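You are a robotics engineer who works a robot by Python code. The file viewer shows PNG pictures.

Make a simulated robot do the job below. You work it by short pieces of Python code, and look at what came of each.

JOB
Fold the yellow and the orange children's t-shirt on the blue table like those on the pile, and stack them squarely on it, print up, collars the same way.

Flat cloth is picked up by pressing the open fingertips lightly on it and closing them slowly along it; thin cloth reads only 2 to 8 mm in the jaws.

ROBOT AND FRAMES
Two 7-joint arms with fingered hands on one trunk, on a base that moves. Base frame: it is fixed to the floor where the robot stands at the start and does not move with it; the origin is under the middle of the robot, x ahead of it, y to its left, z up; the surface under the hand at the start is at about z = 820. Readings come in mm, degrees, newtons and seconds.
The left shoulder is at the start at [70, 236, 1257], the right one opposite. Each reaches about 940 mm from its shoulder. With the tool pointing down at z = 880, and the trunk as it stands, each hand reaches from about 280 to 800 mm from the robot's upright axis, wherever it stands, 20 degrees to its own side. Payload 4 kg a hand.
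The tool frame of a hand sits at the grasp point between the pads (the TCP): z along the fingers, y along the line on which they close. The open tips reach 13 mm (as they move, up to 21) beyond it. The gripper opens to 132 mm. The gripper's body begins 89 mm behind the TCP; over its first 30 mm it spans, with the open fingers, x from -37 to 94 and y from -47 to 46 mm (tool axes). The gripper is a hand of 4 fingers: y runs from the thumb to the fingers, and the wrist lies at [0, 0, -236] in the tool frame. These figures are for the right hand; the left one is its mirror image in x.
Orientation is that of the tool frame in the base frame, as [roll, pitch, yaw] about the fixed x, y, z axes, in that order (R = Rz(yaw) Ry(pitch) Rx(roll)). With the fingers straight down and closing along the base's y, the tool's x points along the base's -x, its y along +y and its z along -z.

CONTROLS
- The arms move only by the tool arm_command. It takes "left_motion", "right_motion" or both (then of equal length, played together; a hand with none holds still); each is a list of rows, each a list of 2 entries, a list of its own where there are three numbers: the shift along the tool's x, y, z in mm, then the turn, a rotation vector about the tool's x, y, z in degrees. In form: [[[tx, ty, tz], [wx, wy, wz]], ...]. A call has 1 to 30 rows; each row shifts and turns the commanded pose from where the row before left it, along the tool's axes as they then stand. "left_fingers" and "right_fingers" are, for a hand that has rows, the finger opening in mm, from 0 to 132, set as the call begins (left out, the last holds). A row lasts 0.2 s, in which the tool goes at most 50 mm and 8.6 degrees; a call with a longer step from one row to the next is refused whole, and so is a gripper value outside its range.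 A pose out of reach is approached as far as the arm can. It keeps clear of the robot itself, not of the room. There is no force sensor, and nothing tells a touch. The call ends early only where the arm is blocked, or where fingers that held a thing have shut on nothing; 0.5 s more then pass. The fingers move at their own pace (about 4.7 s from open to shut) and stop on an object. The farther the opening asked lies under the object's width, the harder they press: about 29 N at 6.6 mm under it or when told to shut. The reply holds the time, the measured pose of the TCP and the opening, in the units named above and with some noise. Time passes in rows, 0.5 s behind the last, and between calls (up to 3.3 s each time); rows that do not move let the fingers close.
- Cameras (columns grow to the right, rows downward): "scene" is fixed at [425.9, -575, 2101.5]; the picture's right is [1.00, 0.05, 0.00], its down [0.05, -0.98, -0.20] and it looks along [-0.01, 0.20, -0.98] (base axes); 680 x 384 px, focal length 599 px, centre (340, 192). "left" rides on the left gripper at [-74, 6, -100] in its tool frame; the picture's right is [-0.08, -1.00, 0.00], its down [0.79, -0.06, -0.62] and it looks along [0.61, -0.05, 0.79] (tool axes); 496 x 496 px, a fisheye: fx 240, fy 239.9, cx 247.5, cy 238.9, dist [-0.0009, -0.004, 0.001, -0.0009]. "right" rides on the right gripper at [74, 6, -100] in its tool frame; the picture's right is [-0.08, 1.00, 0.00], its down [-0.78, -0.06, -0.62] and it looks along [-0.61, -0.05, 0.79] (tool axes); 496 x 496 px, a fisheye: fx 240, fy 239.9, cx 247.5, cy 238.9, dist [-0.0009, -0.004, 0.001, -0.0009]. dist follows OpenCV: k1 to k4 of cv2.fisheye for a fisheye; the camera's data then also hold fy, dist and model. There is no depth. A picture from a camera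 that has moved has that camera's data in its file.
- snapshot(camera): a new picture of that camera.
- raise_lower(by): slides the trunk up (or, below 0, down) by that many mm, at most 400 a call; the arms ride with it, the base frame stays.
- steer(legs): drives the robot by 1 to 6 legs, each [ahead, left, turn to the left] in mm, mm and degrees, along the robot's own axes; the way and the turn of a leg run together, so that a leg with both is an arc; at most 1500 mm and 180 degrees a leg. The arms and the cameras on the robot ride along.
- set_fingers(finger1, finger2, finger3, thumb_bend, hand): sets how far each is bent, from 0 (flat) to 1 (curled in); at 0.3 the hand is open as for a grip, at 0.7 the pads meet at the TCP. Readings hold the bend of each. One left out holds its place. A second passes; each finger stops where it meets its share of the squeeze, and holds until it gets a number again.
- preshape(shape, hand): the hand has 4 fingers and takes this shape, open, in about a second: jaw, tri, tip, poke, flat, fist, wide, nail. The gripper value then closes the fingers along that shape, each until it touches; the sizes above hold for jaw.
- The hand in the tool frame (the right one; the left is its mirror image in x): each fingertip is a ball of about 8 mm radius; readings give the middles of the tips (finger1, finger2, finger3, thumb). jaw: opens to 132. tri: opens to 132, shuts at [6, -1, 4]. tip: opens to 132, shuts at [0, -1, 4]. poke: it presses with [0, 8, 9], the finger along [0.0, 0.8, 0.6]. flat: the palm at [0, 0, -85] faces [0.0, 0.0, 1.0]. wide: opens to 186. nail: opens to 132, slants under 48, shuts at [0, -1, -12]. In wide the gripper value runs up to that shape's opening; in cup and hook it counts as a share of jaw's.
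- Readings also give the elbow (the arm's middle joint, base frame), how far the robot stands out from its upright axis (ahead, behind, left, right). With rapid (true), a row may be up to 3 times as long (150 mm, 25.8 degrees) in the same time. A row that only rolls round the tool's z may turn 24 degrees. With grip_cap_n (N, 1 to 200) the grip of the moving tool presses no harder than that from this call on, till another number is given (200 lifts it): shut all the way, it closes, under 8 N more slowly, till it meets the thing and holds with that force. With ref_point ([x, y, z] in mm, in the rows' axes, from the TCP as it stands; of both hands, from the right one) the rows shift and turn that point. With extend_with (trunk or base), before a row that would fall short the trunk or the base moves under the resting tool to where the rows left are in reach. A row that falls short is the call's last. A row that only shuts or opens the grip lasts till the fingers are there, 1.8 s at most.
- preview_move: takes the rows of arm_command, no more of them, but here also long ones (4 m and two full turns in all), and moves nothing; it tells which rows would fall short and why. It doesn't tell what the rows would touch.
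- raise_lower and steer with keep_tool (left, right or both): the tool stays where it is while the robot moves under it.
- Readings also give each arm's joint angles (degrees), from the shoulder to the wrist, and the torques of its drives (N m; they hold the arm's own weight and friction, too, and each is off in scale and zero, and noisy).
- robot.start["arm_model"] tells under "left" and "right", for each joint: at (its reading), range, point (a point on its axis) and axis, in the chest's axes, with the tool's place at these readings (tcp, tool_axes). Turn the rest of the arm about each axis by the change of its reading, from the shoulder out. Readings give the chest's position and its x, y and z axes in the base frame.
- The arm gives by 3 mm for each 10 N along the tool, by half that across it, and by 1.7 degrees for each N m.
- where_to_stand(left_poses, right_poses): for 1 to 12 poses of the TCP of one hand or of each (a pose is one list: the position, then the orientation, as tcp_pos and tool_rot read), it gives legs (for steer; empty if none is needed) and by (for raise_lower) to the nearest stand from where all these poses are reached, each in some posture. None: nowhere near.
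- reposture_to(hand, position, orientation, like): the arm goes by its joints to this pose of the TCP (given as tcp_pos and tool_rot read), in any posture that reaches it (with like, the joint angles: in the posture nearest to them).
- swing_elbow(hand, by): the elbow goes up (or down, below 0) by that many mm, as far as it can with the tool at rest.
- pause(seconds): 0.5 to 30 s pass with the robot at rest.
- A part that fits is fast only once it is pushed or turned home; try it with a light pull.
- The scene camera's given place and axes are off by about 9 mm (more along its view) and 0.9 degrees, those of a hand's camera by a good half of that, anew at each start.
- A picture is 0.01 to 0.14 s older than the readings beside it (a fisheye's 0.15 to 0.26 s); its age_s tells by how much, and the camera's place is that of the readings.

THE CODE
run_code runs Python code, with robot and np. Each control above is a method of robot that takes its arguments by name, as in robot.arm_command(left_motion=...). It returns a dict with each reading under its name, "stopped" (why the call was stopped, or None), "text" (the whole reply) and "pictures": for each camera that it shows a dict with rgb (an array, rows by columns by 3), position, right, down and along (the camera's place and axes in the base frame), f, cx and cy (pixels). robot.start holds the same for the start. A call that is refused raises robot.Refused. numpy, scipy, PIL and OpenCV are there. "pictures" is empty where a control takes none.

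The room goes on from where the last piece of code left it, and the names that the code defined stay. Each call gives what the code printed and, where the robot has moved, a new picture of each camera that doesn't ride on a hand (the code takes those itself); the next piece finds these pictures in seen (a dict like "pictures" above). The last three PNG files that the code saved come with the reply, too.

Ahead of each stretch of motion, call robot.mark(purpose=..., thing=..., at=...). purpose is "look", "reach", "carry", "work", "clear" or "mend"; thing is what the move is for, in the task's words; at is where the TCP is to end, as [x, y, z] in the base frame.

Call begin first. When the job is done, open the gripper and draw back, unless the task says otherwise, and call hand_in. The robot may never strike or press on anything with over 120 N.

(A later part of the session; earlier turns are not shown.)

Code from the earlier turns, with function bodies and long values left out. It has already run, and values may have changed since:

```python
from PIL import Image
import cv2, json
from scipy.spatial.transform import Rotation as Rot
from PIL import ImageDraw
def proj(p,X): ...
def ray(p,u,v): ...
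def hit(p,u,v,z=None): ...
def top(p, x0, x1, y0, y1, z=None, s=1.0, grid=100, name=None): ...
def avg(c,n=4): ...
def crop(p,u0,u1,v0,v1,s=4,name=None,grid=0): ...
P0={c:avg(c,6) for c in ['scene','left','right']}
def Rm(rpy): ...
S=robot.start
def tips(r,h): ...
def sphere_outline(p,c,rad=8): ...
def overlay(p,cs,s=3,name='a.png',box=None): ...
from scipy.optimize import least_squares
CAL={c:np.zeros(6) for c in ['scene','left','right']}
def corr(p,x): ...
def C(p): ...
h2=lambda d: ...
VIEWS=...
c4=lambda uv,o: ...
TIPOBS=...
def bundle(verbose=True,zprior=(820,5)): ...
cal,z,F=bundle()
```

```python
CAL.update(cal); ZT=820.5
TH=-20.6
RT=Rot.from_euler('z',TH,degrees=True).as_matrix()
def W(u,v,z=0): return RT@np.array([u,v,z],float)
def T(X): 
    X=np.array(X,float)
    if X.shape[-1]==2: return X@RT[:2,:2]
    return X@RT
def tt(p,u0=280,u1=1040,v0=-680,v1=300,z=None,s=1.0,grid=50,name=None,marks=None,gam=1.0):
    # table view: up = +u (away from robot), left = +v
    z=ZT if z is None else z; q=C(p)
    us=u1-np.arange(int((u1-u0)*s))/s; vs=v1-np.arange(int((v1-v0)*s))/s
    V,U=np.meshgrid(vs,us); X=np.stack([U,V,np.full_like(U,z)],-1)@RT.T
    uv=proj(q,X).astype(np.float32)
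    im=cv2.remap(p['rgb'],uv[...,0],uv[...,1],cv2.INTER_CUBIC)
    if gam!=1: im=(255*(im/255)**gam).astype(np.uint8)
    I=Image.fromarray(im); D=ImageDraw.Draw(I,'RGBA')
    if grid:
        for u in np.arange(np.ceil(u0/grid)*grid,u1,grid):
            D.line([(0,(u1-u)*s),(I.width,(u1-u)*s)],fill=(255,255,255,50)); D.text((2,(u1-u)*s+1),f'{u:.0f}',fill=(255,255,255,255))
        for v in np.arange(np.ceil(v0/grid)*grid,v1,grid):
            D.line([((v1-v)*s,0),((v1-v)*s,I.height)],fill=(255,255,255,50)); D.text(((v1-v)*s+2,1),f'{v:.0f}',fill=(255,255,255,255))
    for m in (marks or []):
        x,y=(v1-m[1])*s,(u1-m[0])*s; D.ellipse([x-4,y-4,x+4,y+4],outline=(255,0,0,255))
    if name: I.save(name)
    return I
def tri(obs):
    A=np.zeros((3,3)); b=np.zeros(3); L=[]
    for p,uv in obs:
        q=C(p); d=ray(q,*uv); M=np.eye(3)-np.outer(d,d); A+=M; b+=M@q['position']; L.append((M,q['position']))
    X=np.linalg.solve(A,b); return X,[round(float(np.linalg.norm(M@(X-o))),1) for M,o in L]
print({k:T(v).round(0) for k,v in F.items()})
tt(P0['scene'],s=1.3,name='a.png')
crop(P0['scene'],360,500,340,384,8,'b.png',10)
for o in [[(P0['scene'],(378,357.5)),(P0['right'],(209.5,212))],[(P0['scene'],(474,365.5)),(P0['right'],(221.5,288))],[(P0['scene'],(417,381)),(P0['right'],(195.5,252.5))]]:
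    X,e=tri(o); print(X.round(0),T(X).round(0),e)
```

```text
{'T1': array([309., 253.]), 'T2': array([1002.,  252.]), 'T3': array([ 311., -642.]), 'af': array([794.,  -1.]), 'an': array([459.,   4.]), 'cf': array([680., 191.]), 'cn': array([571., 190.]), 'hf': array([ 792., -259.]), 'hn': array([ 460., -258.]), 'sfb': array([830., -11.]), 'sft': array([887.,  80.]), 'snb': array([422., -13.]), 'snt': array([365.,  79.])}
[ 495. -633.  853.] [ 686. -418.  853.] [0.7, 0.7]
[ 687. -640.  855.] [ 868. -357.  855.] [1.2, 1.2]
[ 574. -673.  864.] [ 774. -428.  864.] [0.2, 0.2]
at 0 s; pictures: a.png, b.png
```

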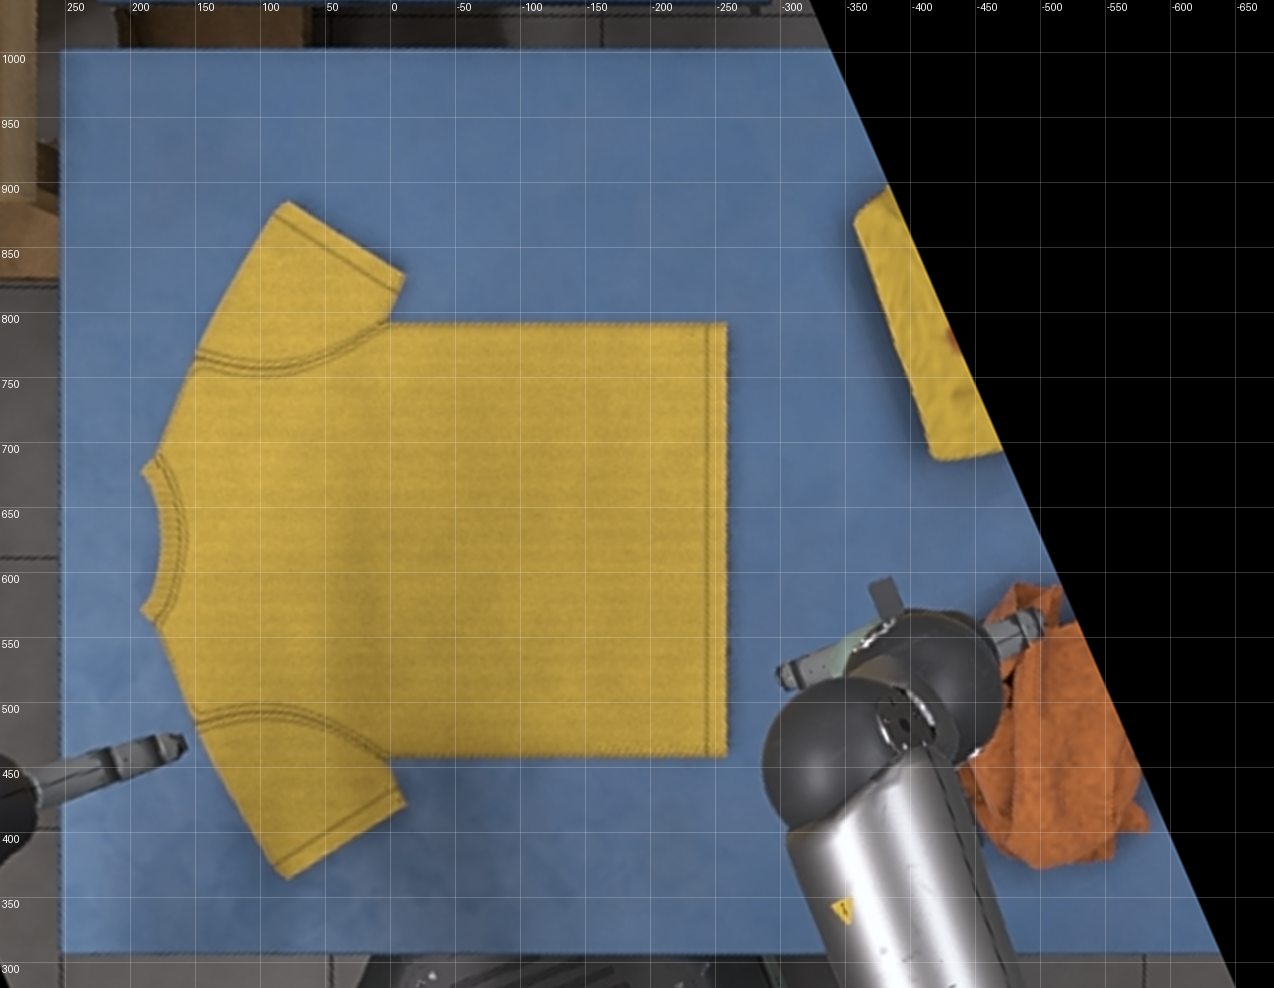

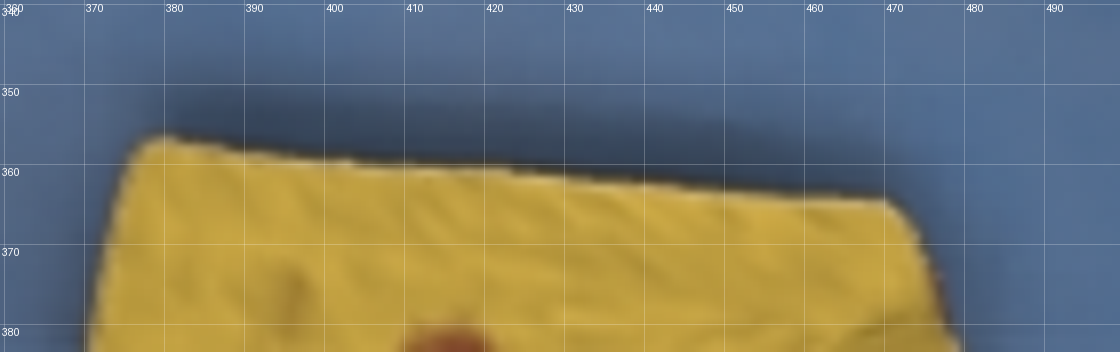

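```python
top(C(P0['right']),440,760,-880,-580,z=858,s=3,grid=20,name='a.png')
tt(P0['right'],340,640,-640,-360,z=850,s=3.5,grid=20,name='b.png')
def pose(u,v,z,yaw,tilt=0):
    # yaw in table frame of tool y axis offset; tool down
    R=RT@Rot.from_euler('z',yaw,degrees=True).as_matrix()@np.diag([-1,1,-1.])
    return W(u,v,z),R
def plist(p,R): return [*map(float,p),*map(float,Rot.from_matrix(R).as_euler('xyz',degrees=True))]
for yl,yr in [(0,0),(90,90),(-90,90),(90,-90),(-90,-90)]:
    r=robot.where_to_stand(left_poses=[plist(*pose(u,v,835,yl)) for u,v in [(390,70),(860,70),(625,120)]],right_poses=[plist(*pose(u,v,835,yr)) for u,v in [(470,-235),(780,-235)]])
    print(yl,yr,r['text'] if r else r)
```

```text
0 0 legs: [[225.0, 0.0, 0.0], [0.0, 0.0, -30.0]]
by: 0.0
90 90 legs: [[225.0, 0.0, 0.0], [0.0, 0.0, -30.0]]
by: 0.0
-90 90 legs: [[225.0, 0.0, 0.0], [0.0, 0.0, -30.0]]
by: 0.0
90 -90 legs: [[225.0, 0.0, 0.0], [0.0, 0.0, -30.0]]
by: 0.0
-90 -90 legs: [[225.0, 0.0, 0.0], [0.0, 0.0, -30.0]]
by: 0.0
at 0 s; pictures: scene, a.png, b.png
```

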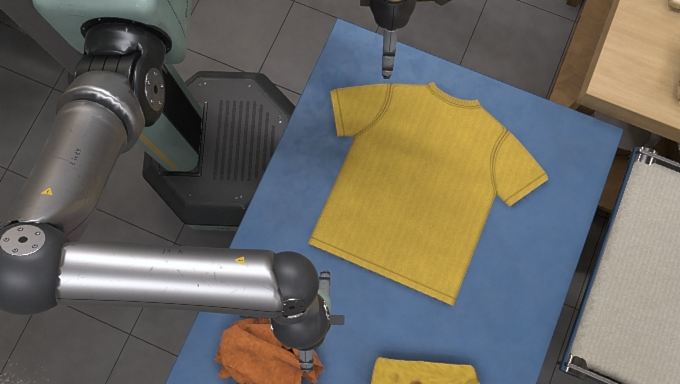

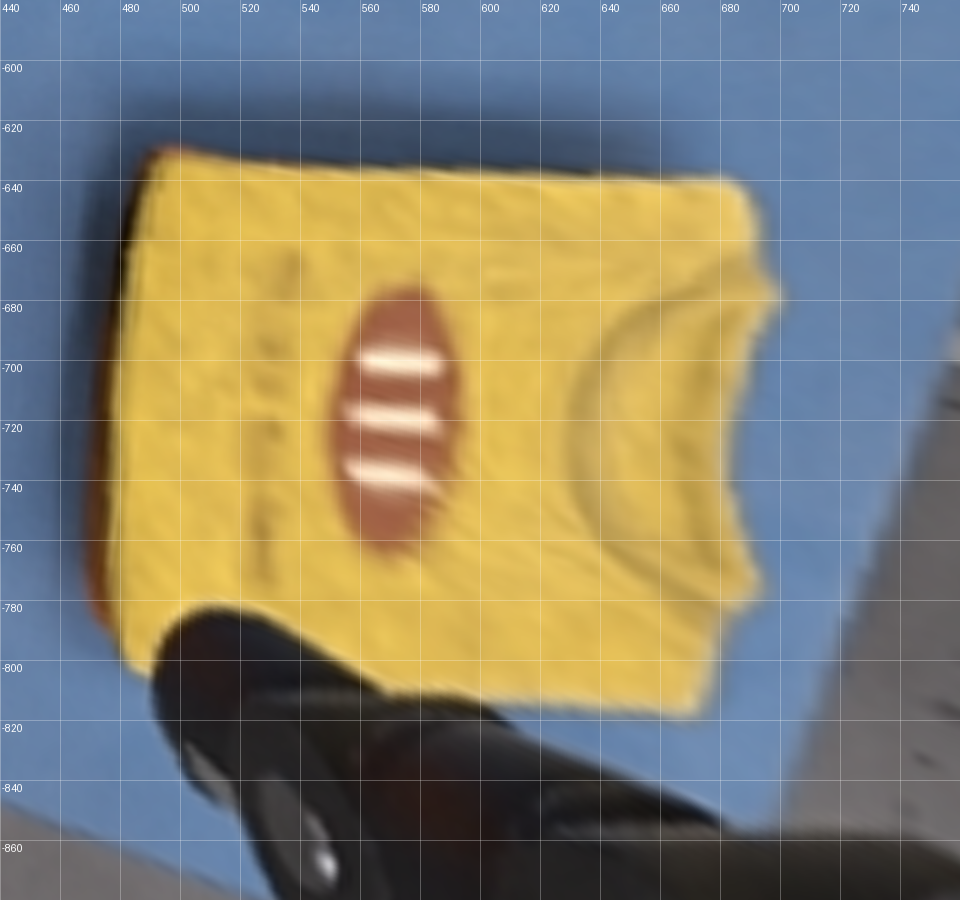

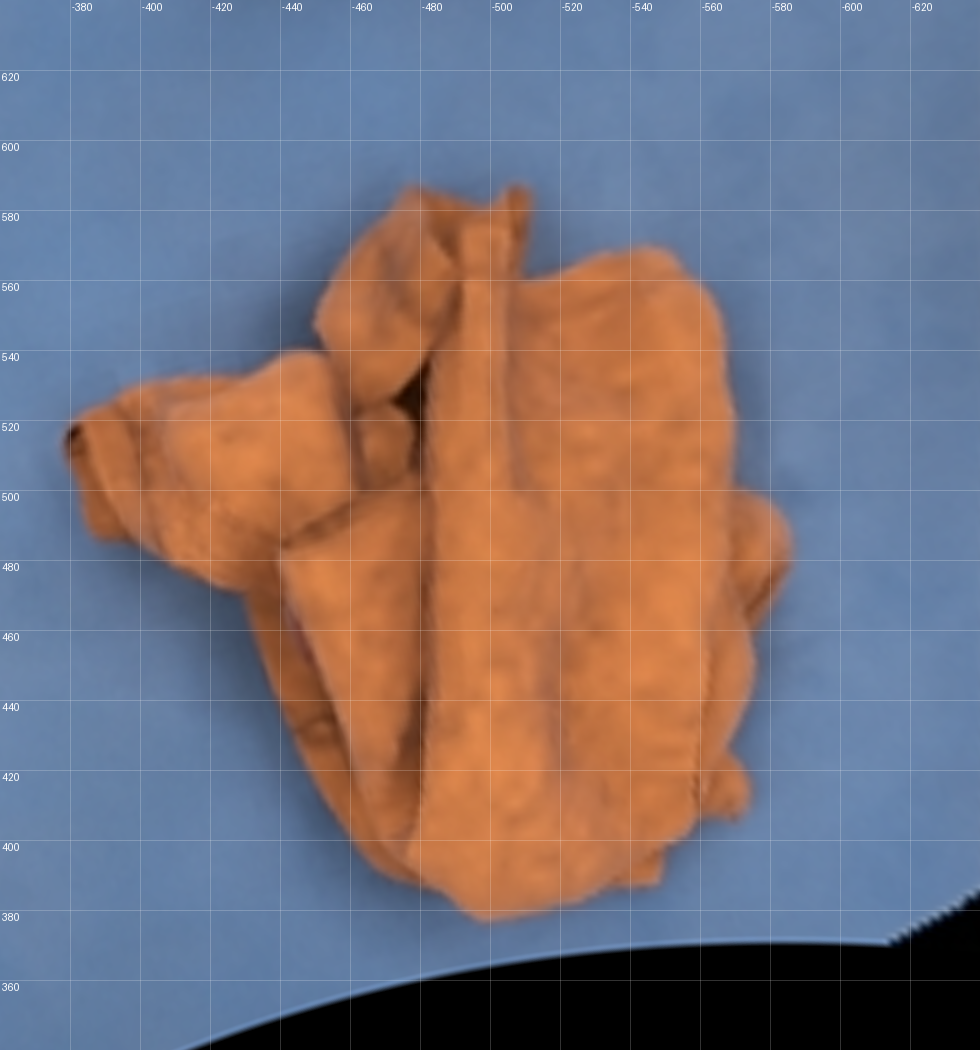

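```python
AM=robot.start['arm_model']
def fk(h,q,full=False):
    m=AM[h]; R=np.eye(3); t=np.zeros(3); pts=[]; axs=[]
    for a,p,ax,qq in zip(m['at'],m['point'],m['axis'],q):
        p=np.array(p); ax=np.array(ax)/np.linalg.norm(ax)
        pts.append(R@p+t); axs.append(R@ax)
        Ri=Rot.from_rotvec(ax*np.radians(qq-a)).as_matrix()
        t=R@(p-Ri@p)+t; R=R@Ri
    P_=R@np.array(m['tcp'])+t; Rt=R@np.array(m['tool_axes']).T
    return (P_,Rt,np.array(pts),np.array(axs)) if full else (P_,Rt)
def ik(h,p,R,q0,it=60):
    rg=np.array(AM[h]['range']); q=np.array(q0,float); mid=rg.mean(1); hw=(rg[:,1]-rg[:,0])/2
    for i in range(it):
        P_,Rt,pts,axs=fk(h,q,True)
        e=np.r_[(p-P_)/300,Rot.from_matrix(R@Rt.T).as_rotvec()]
        J=np.vstack([np.cross(axs,P_-pts).T/300,axs.T])
        Ji=J.T@np.linalg.inv(J@J.T+1e-3*np.eye(6))
        g=-((q-mid)/hw)**5*0.1*(i<it-8)
        dq=Ji@e+(np.eye(7)-Ji@J)@g
        dq*=min(1,0.3/np.abs(dq).max()) if np.abs(dq).max()>0 else 1
        q=np.clip(q+np.degrees(dq),rg[:,0],rg[:,1])
    P_,Rt,pts,axs=fk(h,q,True)
    return q,np.linalg.norm(p-P_),np.degrees(Rot.from_matrix(R@Rt.T).magnitude()),np.min(np.minimum(q-rg[:,0],rg[:,1]-q)),pts[3]
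def Rz(a): return Rot.from_euler('z',a,degrees=True).as_matrix()
def Ry(a): return Rot.from_euler('y',a,degrees=True).as_matrix()
def Rx(a): return Rot.from_euler('x',a,degrees=True).as_matrix()
DOWN=np.diag([-1,1,-1.])
def ori(yaw=0,tu=0,tv=0):
    # table-frame orientation; yaw: tool y = +v turned by yaw; tu/tv: fingers lean toward +u / +v (deg)
    return Rot.from_rotvec([tv,-tu,0],degrees=True).as_matrix()@Rz(yaw)@DOWN
def chk(h,poses,ub,vb,hd=0,zc=1257,q0=None):
    q=q0 if q0 is not None else AM[h]['at']; out=[]
    for (u,v,z),R in poses:
        p=Rz(-hd)@np.array([u-ub,v-vb,z-zc]); q,e,a,m,el=ik(h,p,Rz(-hd)@R,q)
        out.append((q.round(0).astype(int).tolist(),round(e),round(a),round(m),(Rz(hd)@el+[ub,vb,zc]).round(0).astype(int).tolist()))
    return out
for ub in (60,120,180):
  for zc in (1257,1157):
    print('ub',ub,'zc',zc)
    for o in chk('left',[((385,70,838),ori(0)),((540,70,980),ori(0)),((700,70,845),ori(0)),((865,70,838),ori(0)),((865,70,838),ori(0,25))],ub,-80,zc=zc): print('  L',o)
    for o in chk('right',[((470,-235,838),ori(0)),((780,-235,838),ori(0))],ub,-80,zc=zc): print('  R',o)
```

```text
ub 60 zc 1257
  L ([92, 34, -118, 133, -69, -16, -84], 0, 0, 11, [431, 328, 1255])
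  L ([115, 31, -117, 112, -70, 15, -101], 0, 0, 14, [414, 313, 1378])
  L ([93, 13, -120, 60, -66, 16, -130], 0, 0, 18, [471, 211, 1258])
  L ([88, -3, -147, 19, -1, 69, -86], 177, 33, 0, [472, 125, 1222])
  L ([84, 3, -122, 30, -47, 8, -140], 0, 0, 25, [471, 147, 1206])
  R ([-66, 147, 44, 121, -49, -3, 86], 63, 9, 0, [412, -484, 1362])
  R ([-66, 147, 38, 61, -43, 32, 62], 270, 29, 0, [412, -486, 1359])
ub 60 zc 1157
  L ([111, 34, -115, 142, -69, 1, -76], 0, 0, 2, [413, 332, 1255])
  L ([130, 30, -118, 112, -71, 29, -102], 0, 0, 13, [377, 307, 1348])
  L ([106, 14, -123, 68, -68, 25, -126], 0, 0, 16, [461, 218, 1233])
  L ([99, -2, -147, 25, 1, 74, -84], 188, 33, 0, [473, 129, 1186])
  L ([95, 8, -119, 43, -54, 8, -137], 0, 0, 28, [474, 177, 1176])
  R ([-61, 147, 53, 127, -59, 8, 89], 3, 1, 0, [403, -481, 1289])
  R ([-66, 147, 43, 59, -55, 36, 55], 222, 26, 0, [412, -484, 1261])
ub 120 zc 1257
  L ([92, 30, -121, 142, -69, -22, -72], 0, 0, 2, [501, 308, 1250])
  L ([117, 34, -116, 125, -70, 12, -92], 0, 0, 14, [463, 330, 1381])
  L ([94, 22, -116, 80, -66, 8, -121], 0, 0, 18, [520, 261, 1266])
  L ([86, -8, -147, 16, -24, 68, -105], 148, 25, 0, [525, 92, 1206])
  L ([86, 17, -112, 60, -51, -10, -135], 0, 0, 33, [526, 233, 1224])
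  R ([-66, 147, 43, 131, -49, -10, 94], 59, 9, 0, [472, -484, 1361])
  R ([-66, 147, 43, 73, -47, 24, 63], 210, 23, 0, [472, -484, 1361])
ub 120 zc 1157
  L ([111, 32, -114, 144, -69, -2, -64], 60, 9, 0, [479, 319, 1257])
  L ([132, 34, -114, 124, -71, 28, -93], 0, 0, 13, [421, 330, 1350])
  L ([108, 22, -120, 87, -69, 18, -117], 0, 0, 15, [507, 265, 1244])
  L ([97, -8, -147, 25, -42, 67, -120], 113, 17, 0, [528, 92, 1176])
  L ([97, 20, -111, 67, -59, -6, -130], 0, 0, 25, [522, 247, 1188])
  R ([-59, 147, 53, 138, -58, 3, 98], 1, 1, 0, [458, -481, 1297])
  R ([-66, 147, 52, 71, -62, 27, 57], 155, 19, 0, [472, -481, 1265])
ub 180 zc 1257
  L ([90, 21, -125, 144, -71, -30, -57], 42, 6, 0, [579, 261, 1239])
  L ([118, 36, -114, 137, -69, 10, -82], 0, 0, 7, [516, 339, 1385])
  L ([94, 28, -115, 96, -67, 2, -112], 0, 0, 17, [567, 294, 1268])
  L ([90, 2, -129, 38, -63, 30, -137], 0, 0, 18, [594, 147, 1236])
  L ([85, 26, -107, 78, -55, -20, -129], 0, 0, 29, [571, 281, 1221])
  R ([-66, 147, 43, 141, -51, -18, 102], 71, 11, 0, [532, -484, 1361])
  R ([-66, 147, 45, 85, -49, 17, 67], 158, 18, 0, [532, -483, 1362])
ub 180 zc 1157
  L ([112, 29, -112, 144, -69, -4, -50], 134, 19, 0, [546, 302, 1263])
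  L ([133, 38, -109, 136, -71, 29, -82], 0, 0, 8, [467, 347, 1350])
  L ([109, 28, -118, 102, -69, 13, -108], 0, 0, 15, [553, 297, 1250])
  L ([102, 5, -130, 48, -67, 34, -134], 0, 0, 17, [591, 165, 1210])
  L ([98, 27, -109, 85, -62, -13, -122], 0, 0, 22, [568, 288, 1193])
  R ([-60, 147, 55, 144, -60, -1, 109], 38, 6, 0, [520, -480, 1294])
  R ([-66, 147, 55, 85, -63, 21, 63], 95, 13, 0, [532, -480, 1267])
at 0 s; pictures: none, as the robot has not moved
```

```python
rng=np.random.default_rng(0)
def search(h,P_,R,ub,vb,hd=0,zc=1257,n=25):
    rg=np.array(AM[h]['range']); res=[]
    for i in range(n):
        o=chk(h,[(P_,R)],ub,vb,hd,zc,q0=rng.uniform(rg[:,0],rg[:,1]))[0]
        if o[1]<2 and o[2]<1 and not any(np.abs(np.array(o[0])-r[0]).max()<25 for r in res): res.append(o)
    return sorted(res,key=lambda o:-o[3])
for o in search('right',(470,-235,838),ori(0),100,-80): print(o)
print()
for o in search('right',(780,-235,838),ori(0),100,-80): print(o)
print()
for o in search('left',(385,70,838),ori(0),100,-80): print(o)
print()
for o in search('left',(385,70,838),ori(180),100,-80): print(o)
```

```text
([104, 30, -131, 127, -55, -9, 90], 0, 0, 16, [475, -466, 1314])
([85, 39, -106, 125, -76, -14, 85], 0, 0, 8, [455, -507, 1224])

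([49, -6, -17, 48, 54, -101, -127], 0, 0, 14, [448, -266, 1057])
([87, 5, -116, 36, -71, 19, 35], 0, 0, 13, [514, -316, 1225])
([92, -19, 131, 44, 61, 29, 148], 0, 0, 4, [503, -220, 1247])
([80, 3, -87, 20, -81, -6, 17], 0, 0, 3, [510, -298, 1198])
([81, -18, 96, 26, 79, 4, 172], 0, 0, 0, [502, -235, 1204])

([92, 32, -119, 139, -70, -20, -77], 0, 0, 5, [476, 318, 1251])

([91, 32, -119, 139, -70, -20, 103], 0, 0, 5, [475, 320, 1247])
at 0 s; pictures: none, as the robot has not moved
```

```python
from scipy.interpolate import CubicSpline, PchipInterpolator
from scipy.spatial.transform import RotationSpline, Slerp
LAST=dict(robot.start); CMD={}
def meas(h,r=None):
    r=r or LAST
    return T(r[h+'_tcp_pos']),RT.T@Rm(r[h+'_tool_rot'])
def base(r=None):
    r=r or LAST; x,y,a=r['robot x, y, heading']; return (*T([x,y]),a-TH)
def upd(r,sync=()):
    LAST.update({k:v for k,v in r.items() if k!='pictures'})
    for h in sync: CMD[h]=meas(h)
    if r.get('stopped'): print('STOPPED:',r['stopped'])
    return r
def rep(hs=('left','right')):
    print('t',LAST['t'],'base',np.round(base(),1),'chest z',LAST['chest position'][2])
    for h in hs:
        p,R=meas(h); c=CMD.get(h)
        print(h,p.round(1),'err',(p-c[0]).round(1) if c else None,'rot err',Rot.from_matrix(R@c[1].T).as_rotvec(degrees=True).round(1) if c else None,'w',LAST[h+'_width'],'bend',LAST[h+'_bend'],'\n   tips',LAST[h+'_fingertips'],'\n   q',LAST[h+'_joint angles'],'tq',LAST[h+'_joint torques'])
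def mark(purpose,thing,p): robot.mark(purpose=purpose,thing=thing,at=[round(float(x),1) for x in W(*p)])
def to_rows(h,poses):
    p,R=CMD[h]; rows=[]
    for q,Q in poses:
        rows.append([[round(float(x),3) for x in R.T@(np.array(q)-p)],[round(float(x),3) for x in Rot.from_matrix(R.T@Q).as_rotvec(degrees=True)]]); p,R=np.array(q,float),Q
    return rows
def ease(n,kind='both'):
    t=np.arange(1,n+1)/n
    if kind=='both': return 0.35*t+0.65*(0.5-0.5*np.cos(np.pi*t))
    if kind=='in': return 0.35*t+0.65*(1-np.cos(np.pi*t/2))
    if kind=='out': return 0.35*t+0.65*np.sin(np.pi*t/2)
    return t
def path(h,wps,n,kind='both',knots=None,start=None):
    # wps: list of (pos,R or None); smooth path from the commanded pose
    p0,R0=start or CMD[h]; ps=[p0]; Rs=[R0]
    for p,R in wps: ps.append(np.array(p,float)); Rs.append(Rs[-1] if R is None else R)
    if knots is None:
        d=[max(np.linalg.norm(ps[i+1]-ps[i]),4*np.degrees(Rot.from_matrix(Rs[i].T@Rs[i+1]).magnitude()),1e-3) for i in range(len(wps))]
        knots=np.r_[0,np.cumsum(d)]/np.sum(d)
    s=np.clip(ease(n,kind),0,knots[-1]); Pp=PchipInterpolator(knots,np.array(ps))(s); RR=Slerp(knots,Rot.from_matrix(Rs))(s).as_matrix()
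    return list(zip(Pp,RR))
def go(left=None,right=None,lf=None,rf=None,preview=False,**kw):
    a=dict(kw)
    if left: a['left_motion']=to_rows('left',left)
    if right: a['right_motion']=to_rows('right',right)
    if preview:
        r=robot.preview_move(**{k:v for k,v in a.items() if k.endswith('motion')}); print(r['text']); return r
    if lf is not None: a['left_fingers']=lf
    if rf is not None: a['right_fingers']=rf
    r=robot.arm_command(**a); upd(r)
    if left: CMD['left']=(np.array(left[-1][0],float),left[-1][1])
    if right: CMD['right']=(np.array(right[-1][0],float),right[-1][1])
    if r.get('stopped'):
        print(r['text'][:600])
    return r
def drive(u,v,hd,**kw):
    ub,vb,h0=base(); d=hd-h0; th=np.radians(d)
    k=(th/2)/np.sin(th/2) if abs(th)>1e-6 else 1
    a=Rz(-(h0+d/2))@np.array([u-ub,v-vb,0])*k
    r=robot.steer(legs=[[round(float(a[0]),1),round(float(a[1]),1),round(float(d),1)]],**kw); upd(r,('left','right')); return r
upd(robot.snapshot(camera='scene'),('left','right'))
for px in [(145,300),(180,262),(10,195),(320,345)]: print('floor',hit(C(P0['left']),*px,z=0).round(0))
print(search('right',(330,-310,930),ori(0),15,-100))
mark('reach','yellow t-shirt',(497,-145,1089))
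r=drive(15,-100,0); rep()
```

```text
floor [-1125.   720.     0.]
floor [-616.  335.    0.]
floor [ -76. 1840.    0.]
floor [-1831. -1068.     0.]
[]
t 2.1 base [ 11.1 -97.1  -0.2] chest z 1257.3
left [ 492.1 -148.  1089.6] err [0. 0. 0.] rot err [0. 0. 0.] w 131.8 bend [0.3, 0.3, 0.3, 0.3] 
   tips [[-23.2, 74.0, 5.3], [-0.3, 73.9, 4.8], [23.2, 74.2, 5.4], [-0.2, -76.7, 3.9]] 
   q [127.5, 2.0, -111.7, 93.9, -67.4, 36.2, -88.3] tq [18.87, 4.0, 9.23, -3.52, -0.15, 0.11, -0.23]
right [ 373.1 -667.4 1087.9] err [0. 0. 0.] rot err [0. 0. 0.] w 131.8 bend [0.3, 0.3, 0.3, 0.3] 
   tips [[23.6, 74.1, 5.2], [0.1, 74.4, 4.8], [-23.2, 73.5, 4.4], [0.3, -74.8, 3.6]] 
   q [6.8, 126.6, -16.8, 107.9, -69.7, 31.6, 15.8] tq [7.51, 15.88, 6.75, -4.88, -0.02, -0.02, -0.03]
at 2 s; pictures: scene
```

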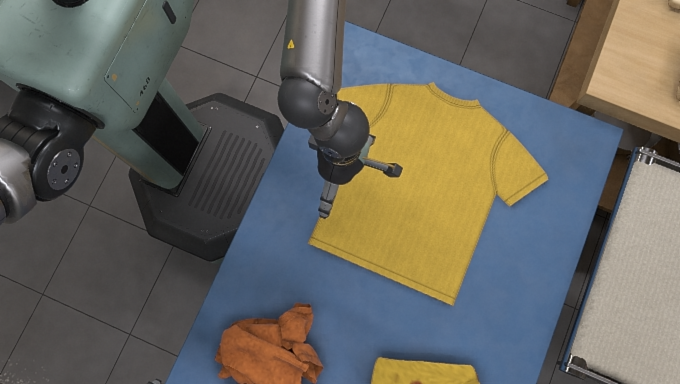

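```python
P1={c:avg(c,5) for c in ['scene','left','right']}
crop(P1['right'],0,496,0,496,2,'a.png'); crop(P1['left'],0,496,0,496,2,'b.png'); tt(P1['scene'],340,640,-640,-360,z=850,s=3.5,grid=20,name='c.png')
for P_,R in [((330,-310,930),ori(0)),((330,-310,930),ori(0,-10)),((360,-310,930),ori(0)),((400,-310,900),ori(0,20)),((420,-280,900),ori(0,25)),((472,-225,835),ori(0,25))]:
    print(P_,search('right',P_,R,11,-97,n=30))
go(right=[((472,-225,900),ori(0,25))],preview=True)
go(left=[((400,72,900),ori(90))],preview=True)
```

```text
(330, -310, 930) []
(330, -310, 930) [([109, 48, -118, 137, -73, 10, 85], 0, 0, 7, [319, -571, 1329]), ([-53, 142, 39, 138, -53, 12, 87], 0, 0, 5, [320, -529, 1411])]
(360, -310, 930) [([107, 50, -113, 139, -75, -1, 87], 0, 0, 5, [315, -579, 1317]), ([-52, 141, 39, 140, -53, 2, 88], 0, 0, 4, [316, -532, 1413])]
(400, -310, 900) [([98, 51, -115, 143, -75, -32, 90], 0, 0, 1, [320, -580, 1278]), ([-60, 143, 36, 144, -51, -30, 92], 0, 0, 0, [340, -523, 1382]), ([-3, 33, -30, 144, 42, -111, -88], 0, 0, 0, [90, -508, 958]), ([-12, 11, -11, 144, 10, -111, -85], 0, 0, 0, [36, -392, 917])]
(420, -280, 900) [([101, 40, -121, 142, -72, -37, 98], 0, 0, 2, [359, -532, 1299]), ([9, 40, -48, 142, 49, -106, -79], 0, 0, 2, [142, -537, 985]), ([-13, 4, -9, 143, -9, -105, -71], 0, 0, 1, [31, -350, 913]), ([-12, -22, 9, 142, -45, -106, -66], 0, 0, 1, [39, -208, 933])]
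(472, -225, 835) [([-6, 1, -11, 125, -40, -96, -41], 0, 0, 19, [75, -333, 909]), ([10, 27, -50, 125, 47, -97, -82], 0, 0, 18, [156, -466, 946]), ([-3, 14, -25, 126, -3, -95, -58], 0, 0, 18, [89, -403, 917]), ([83, 33, -109, 123, -72, -42, 88], 0, 0, 12, [381, -495, 1210])]
right hand would fall short: row 1 (row 1: joint 1, 2 at its end (1 is at the shoulder); short by 49.0 mm and 2.0 degrees; another posture of the arm reaches the last pose; with extend_with the robot looks for a place from which the rows are in reach)
right fingertips at the last pose, as now bent (base frame): [[371.0, -299.0, 886.0], [390.0, -307.0, 896.0], [410.0, -314.0, 906.0], [337.0, -446.0, 897.0]]
every row is in reach
left fingertips at the last pose, as now bent (base frame): [[338.0, -24.0, 895.0], [330.0, -46.0, 895.0], [322.0, -67.0, 895.0], [470.0, -98.0, 896.0]]
at 2 s; pictures: scene, a.png, b.png, c.png
```

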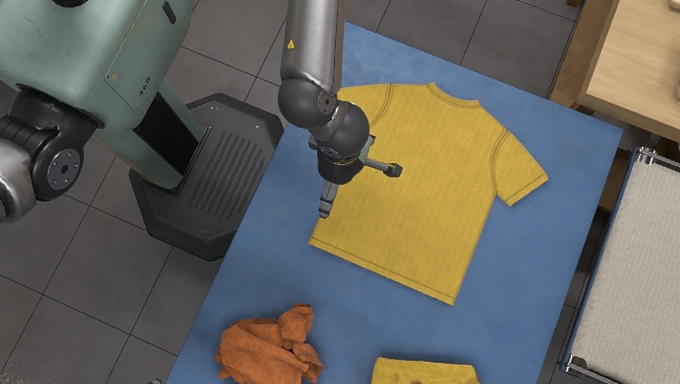

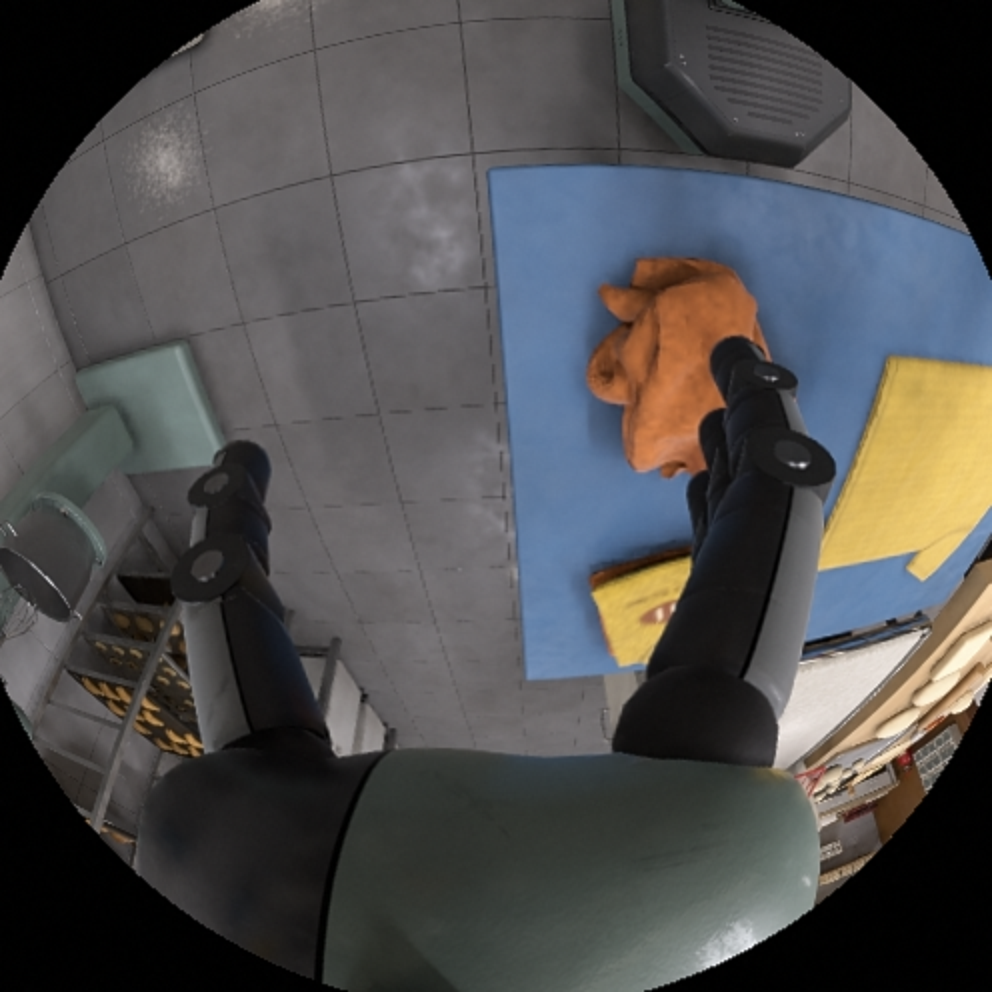

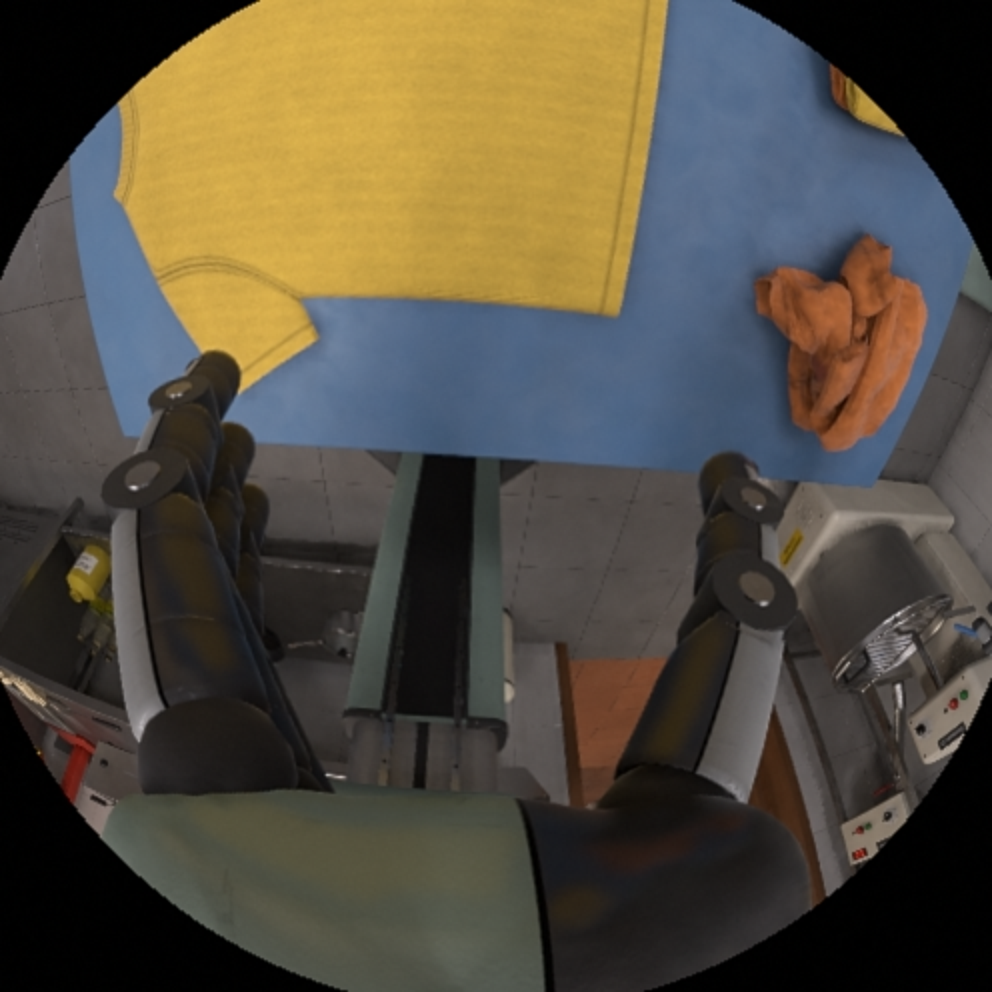

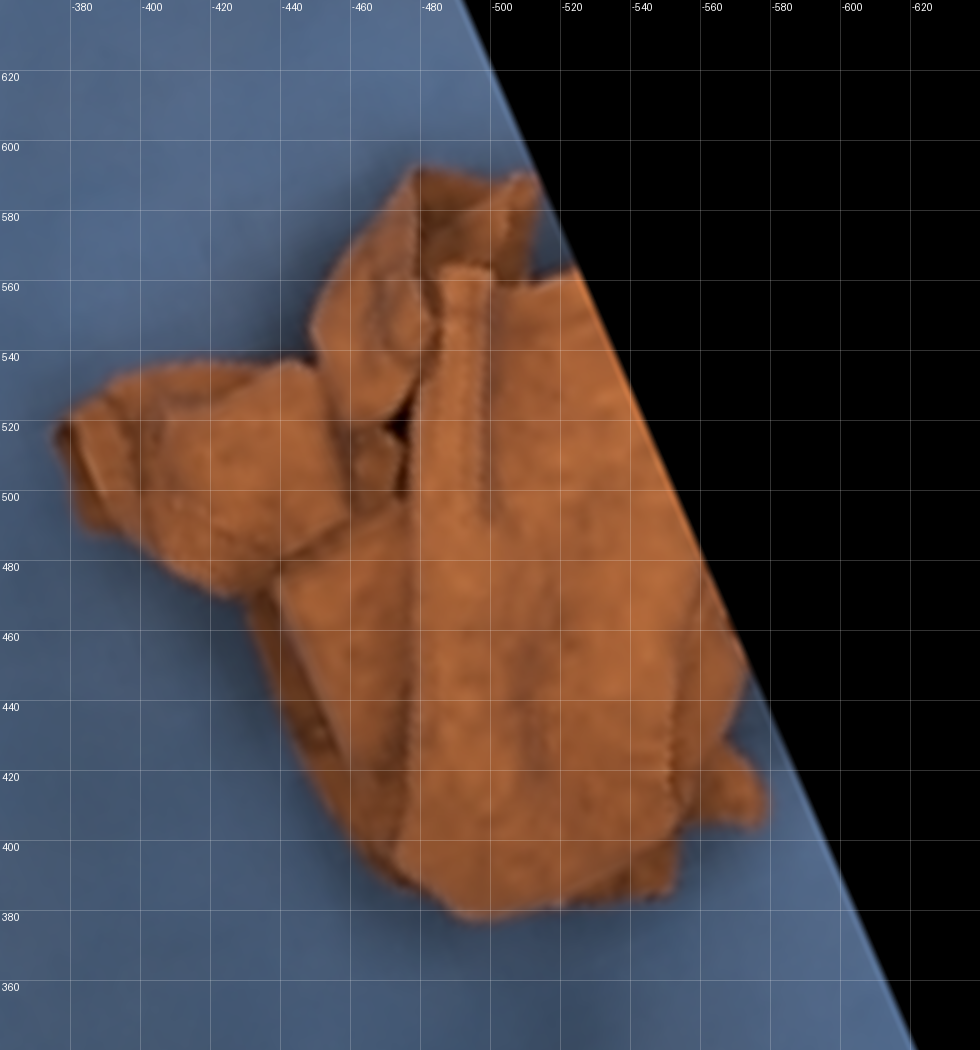

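```python
mark('reach','yellow t-shirt',(409,82,880))
upd(robot.preshape(shape='tip',hand='right')); rep(['right'])
L=path('left',[((440,10,980),ori(75)),((409,82,880),ori(120))],20)
R_=path('right',[((340,-545,945),ori(0,15))],20)
go(L,R_,preview=True)
print(chk('right',R_[-1:],11,-97,q0=LAST['right_joint angles']))
```

```text
t 3.0 base [ 11.1 -97.   -0.1] chest z 1257.3
right [ 373.4 -666.5 1088.4] err [0.3 0.9 0.5] rot err [-0.1  0.1 -0. ] w 132.0 bend [0.04, 0.3, 0.04, 0.25] 
   tips [[23.3, 100.1, -9.5], [0.1, 74.4, 4.8], [-23.1, 99.8, -9.6], [-0.3, -75.9, 4.3]] 
   q [6.8, 126.6, -16.8, 107.9, -69.7, 31.6, 15.7] tq [7.87, 15.34, 6.43, -5.2, 0.05, -0.01, -0.13]
every row is in reach
left fingertips at the last pose, as now bent (base frame): [[334.0, -55.0, 875.0], [338.0, -78.0, 875.0], [342.0, -101.0, 875.0], [486.0, -53.0, 876.0]]
right fingertips at the last pose, as now bent (base frame): [[138.0, -526.0, 950.0], [153.0, -559.0, 941.0], [180.0, -542.0, 962.0], [100.0, -700.0, 943.0]]
[([29, 115, -49, 138, -50, -6, 32], 0, 0, 6, [34, -654, 1379])]
at 3 s; pictures: scene
```

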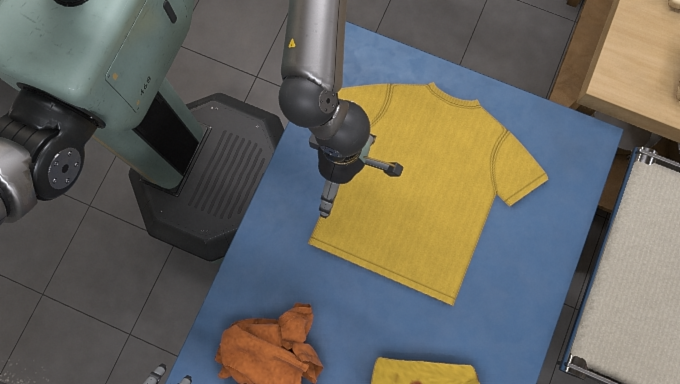

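```python
go(L,R_,lf=48,rf=48); rep()
P2={c:avg(c,4) for c in ['left','right']}; S2=dict(LAST)
crop(P2['right'],0,496,0,496,2,'a.png'); crop(P2['left'],0,496,0,496,2,'b.png')
```

```text
t 8.2 base [ 11.1 -97.   -0.1] chest z 1257.6
left [408.   82.6 880. ] err [-1.   0.6  0. ] rot err [-0.2  0.1  0.1] w 48.4 bend [0.56, 0.56, 0.56, 0.55] 
   tips [[-23.1, 32.0, 4.9], [-0.1, 32.5, 4.9], [23.1, 31.9, 5.1], [-0.4, -33.8, 3.1]] 
   q [102.5, 40.8, -119.0, 127.1, -67.5, -4.5, 23.3] tq [17.46, -1.88, 10.62, 2.18, -0.2, 0.22, -0.21]
right [ 339.5 -543.6  946.4] err [-0.5  1.4  1.4] rot err [-0.  -0.  -0.1] w 47.9 bend [0.02, 0.56, 0.02, 0.55] 
   tips [[23.1, 100.6, -11.3], [0.3, 30.8, 4.3], [-23.0, 100.2, -11.1], [-0.1, -32.4, 3.5]] 
   q [25.6, 116.9, -46.6, 140.2, -47.6, -6.3, 33.9] tq [4.63, 12.76, 5.71, -1.29, 0.51, -0.09, -0.08]
at 8 s; pictures: scene, a.png, b.png
```

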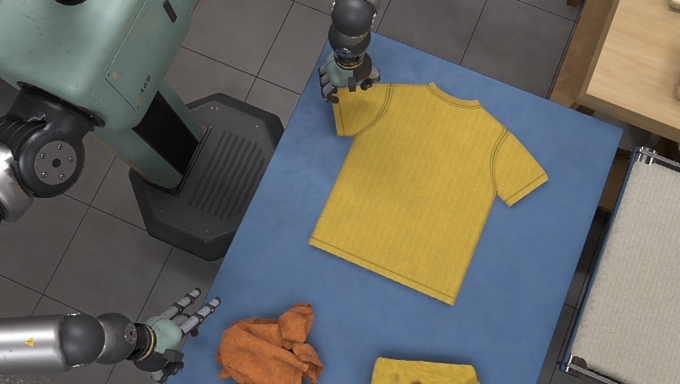

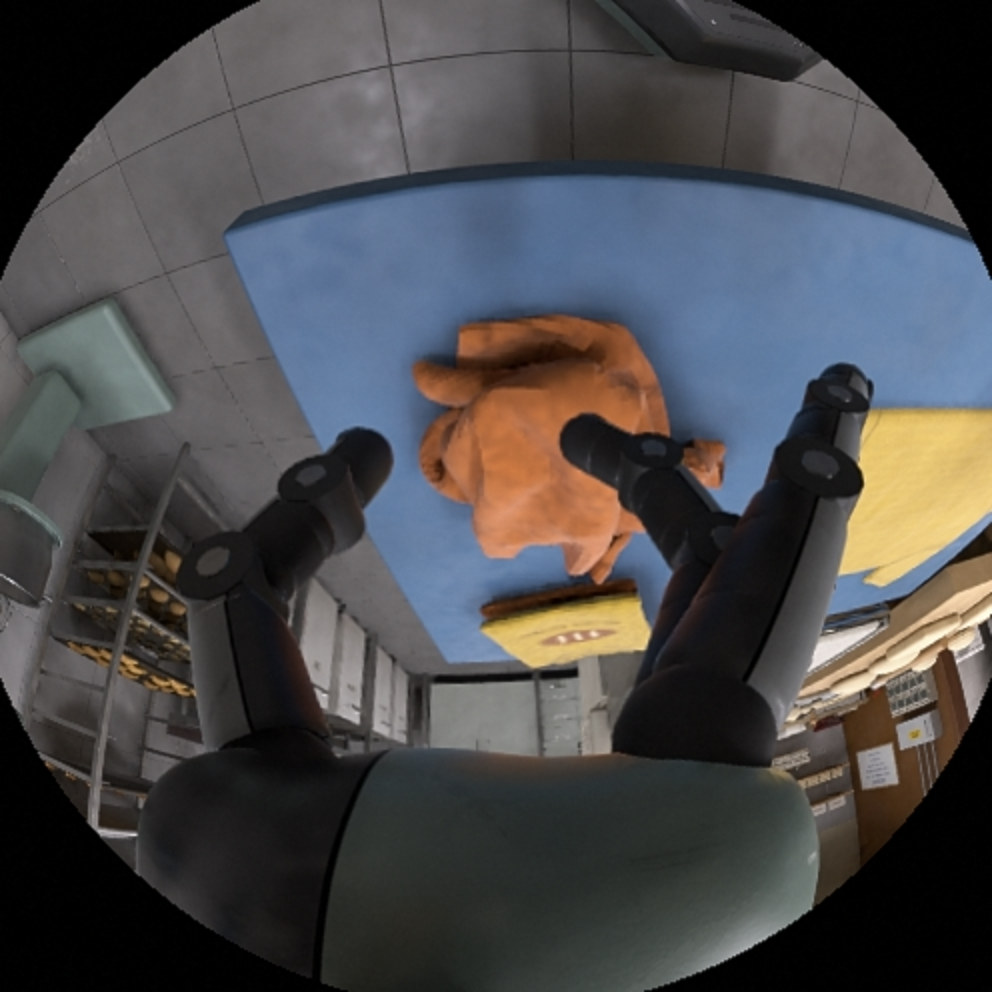

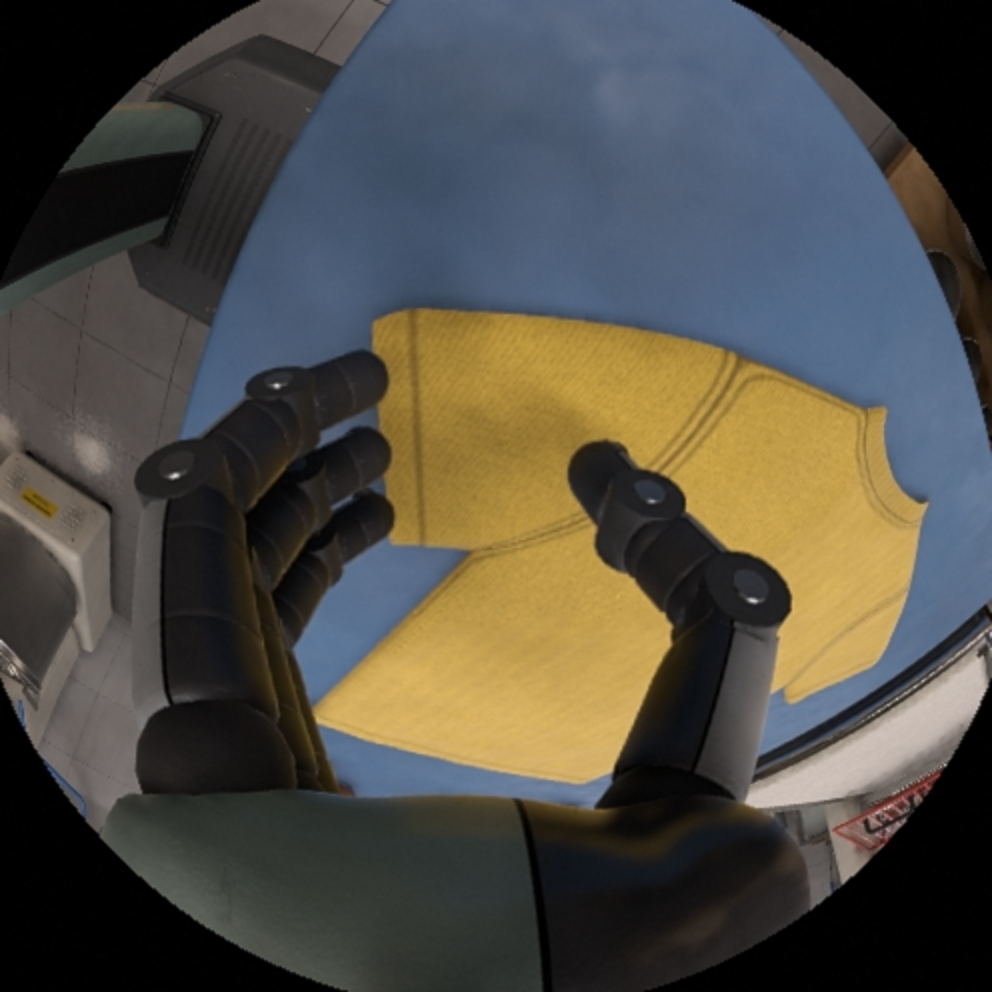

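```python
VIEWS+=[(P2['left'],h2(dict(snb=(391,545),an=(470,550),cn=(885,407),cf=(928,502),hn=(314,716),hf=(582,783),sfb=(790,704)))),
(P1['left'],h2(dict(cn=(116,198),an=(303,298),snb=(319,340),hn=(619,316),T1=(123,435),T3=(872,486)))),
(P1['right'],h2(dict(T3=(489,169),hn=(887,356),T4=(527,680),sfb=(922,581)))),
(P2['right'],h2(dict(T3=(224,233),T4=(447,662),sfb=(880,587))))]
cal,z,F=bundle(); print({k:T(v).round(0) for k,v in F.items()})
CAL.update(cal)
Rr=ori(0,20); pr=np.array([472,-217,835])-Rr[:,2]*55
print(chk('right',[(pr,Rr)],11,-97,q0=[95,35,-115,125,-70,-30,88]))
for px in [(560,165),(700,168),(850,195)]: print(T(hit(C(P2['right']),px[0]/2,px[1]/2,z=0)).round(0),T(hit(C(P2['right']),px[0]/2,px[1]/2,z=300)).round(0))
```

```text
scene snt [-0.5  0.3]; scene snb [0.2 0.3]; scene an [-0.3 -0.7]; scene hn [-0.   0.3]; scene hf [-1.1  0.8]; scene af [ 0. -0.]; scene sfb [ 0.6 -0.6]; scene sft [ 0. -0.]; scene cn [ 0.3 -0.1]; scene cf [-1.  -0.2]; scene T1 [ 0.9 -0.1]; scene T2 [ 0. -0.]; left snt [-0.3 -0.8]; left snb [ 0.1 -0.2]; left an [ 0.5 -0. ]; left hn [-0.  -0.4]; left cn [-0.4  0.8]; left T1 [-0.2  0. ]; left T3 [0.3 0.9]; right snt [-0.  -0.5]; right snb [-0.3  0.5]; right an [ 0.5 -0.9]; right hn [-1.2  0. ]; right hf [ 0.2 -0.7]; right cn [0.7 0.8]; right cf [0.6 1. ]; left snb [-0.3 -1.6]; left an [0.2 1.4]; left cn [-0.4  0.7]; left cf [0.5 0.7]; left hn [-1.8  0.1]; left hf [2.  0.2]; left sfb [-0.1 -2. ]; left cn [-1.2 -0.2]; left an [-1.3  0.5]; left snb [ 1.4 -0.9]; left hn [ 0.2 -0.4]; left T1 [1.  0.4]; left T3 [0.1 0.9]; right T3 [-0.3  1. ]; right hn [3.4 1.3]; right T4 [-0.6 -0.5]; right sfb [-3.1 -3. ]; right T3 [ 0.3 -0.4]; right T4 [0.6 0.7]; right sfb [-1.7 -0.4]; left left 0 [0.3 0.2]; left left 1 [ 0.6 -0.2]; left left 2 [ 0.2 -0.2];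 left left 3 [-0.2 -0.2]; right right 0 [-0.6 -1.1]; right right 1 [1.1 0. ]; right right 2 [1.  1.4]; right right 3 [-0.6  0.3]; scene right 2 [1.9 0.9]; scene right 3 [ 2.1 -1.1]; scene left 3 [ 1.6 -0.5]; 
cost 121.85420477308894 z 817.4316759450212 vis [-1.3  2.3  0.2  2. ]
{'scene': array([ 2.03, -1.63, -0.65,  0.81, -0.62,  0.48]), 'left': array([ 3.76, -2.68, -1.49,  0.35,  0.76, -0.16]), 'right': array([ 7.89,  3.1 , -4.53,  0.95, -0.8 ,  0.04])}
[[-0.   0.  -0.  -0.  -0.   0. ]
 [-1.5 -0.9  0.1 -0.1  0.1  0. ]
 [-2.9 -1.2 -1.3 -0.1  0.5 -0. ]
 [-0.3  0.1 -1.2  0.3 -0.1 -0.1]
 [ 0.3  1.5 -2.6  0.   0.3 -0. ]
 [ 2.2  3.1  2.4  0.9 -0.6 -0.1]
 [ 1.4 -2.6  2.3  0.1 -0.7  0.1]]
{'T1': array([306., 256.]), 'T2': array([1001.,  250.]), 'T3': array([ 301., -664.]), 'T4': array([ 962., -674.]), 'af': array([792.,  -3.]), 'an': array([455.,   3.]), 'cf': array([677., 190.]), 'cn': array([569., 191.]), 'hf': array([ 787., -263.]), 'hn': array([ 457., -261.]), 'sfb': array([829., -11.]), 'sft': array([885.,  78.]), 'snb': array([419., -14.]), 'snt': array([361.,  80.])}
[([100, 28, -117, 129, -70, -27, 98], 0, 0, 14, [394, -471, 1298])]
[ 520. -407.    0.] [ 439. -442.  300.]
[517. -96.   0.] [ 437. -222.  300.]
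[523. 333.   0.] [441.  82. 300.]
at 8 s; pictures: none, as the robot has not moved
```

```python
ALLV=list(VIEWS); VIEWS=ALLV[:3]
cal,z,F=bundle(False); CAL.update(cal); print(z)
for p,d in ALLV[3:]:
    print(p['name'],{k:(T(hit(C(p),*uv,z=z+(0 if k[0]=='T' else 2)))[:2]-(T(F[k]) if k in F else 0)).round(0).tolist() for k,uv in d.items()})
tt(P1['right'],280,1040,-700,300,s=1,name='a.png'); tt(P1['left'],280,1040,-700,300,s=1,name='b.png'); tt(P2['left'],280,800,-300,300,s=1.6,name='c.png')
```

```text
820.8939550352444
left {'snb': [-1.0, 1.0], 'an': [-6.0, 3.0], 'cn': [-7.0, -1.0], 'cf': [-12.0, -5.0], 'hn': [-1.0, 5.0], 'hf': [-13.0, -4.0], 'sfb': [4.0, -5.0]}
left {'cn': [-3.0, -5.0], 'an': [-2.0, -3.0], 'snb': [-3.0, 3.0], 'hn': [-4.0, 2.0], 'T1': [1.0, 4.0], 'T3': [-5.0, -2.0]}
right {'T3': [-5.0, -19.0], 'hn': [-1.0, -1.0], 'T4': [1007.0, -660.0], 'sfb': [60.0, 98.0]}
right {'T3': [-5.0, -21.0], 'T4': [1002.0, -666.0], 'sfb': [52.0, 79.0]}
at 8 s; pictures: a.png, b.png, c.png
```

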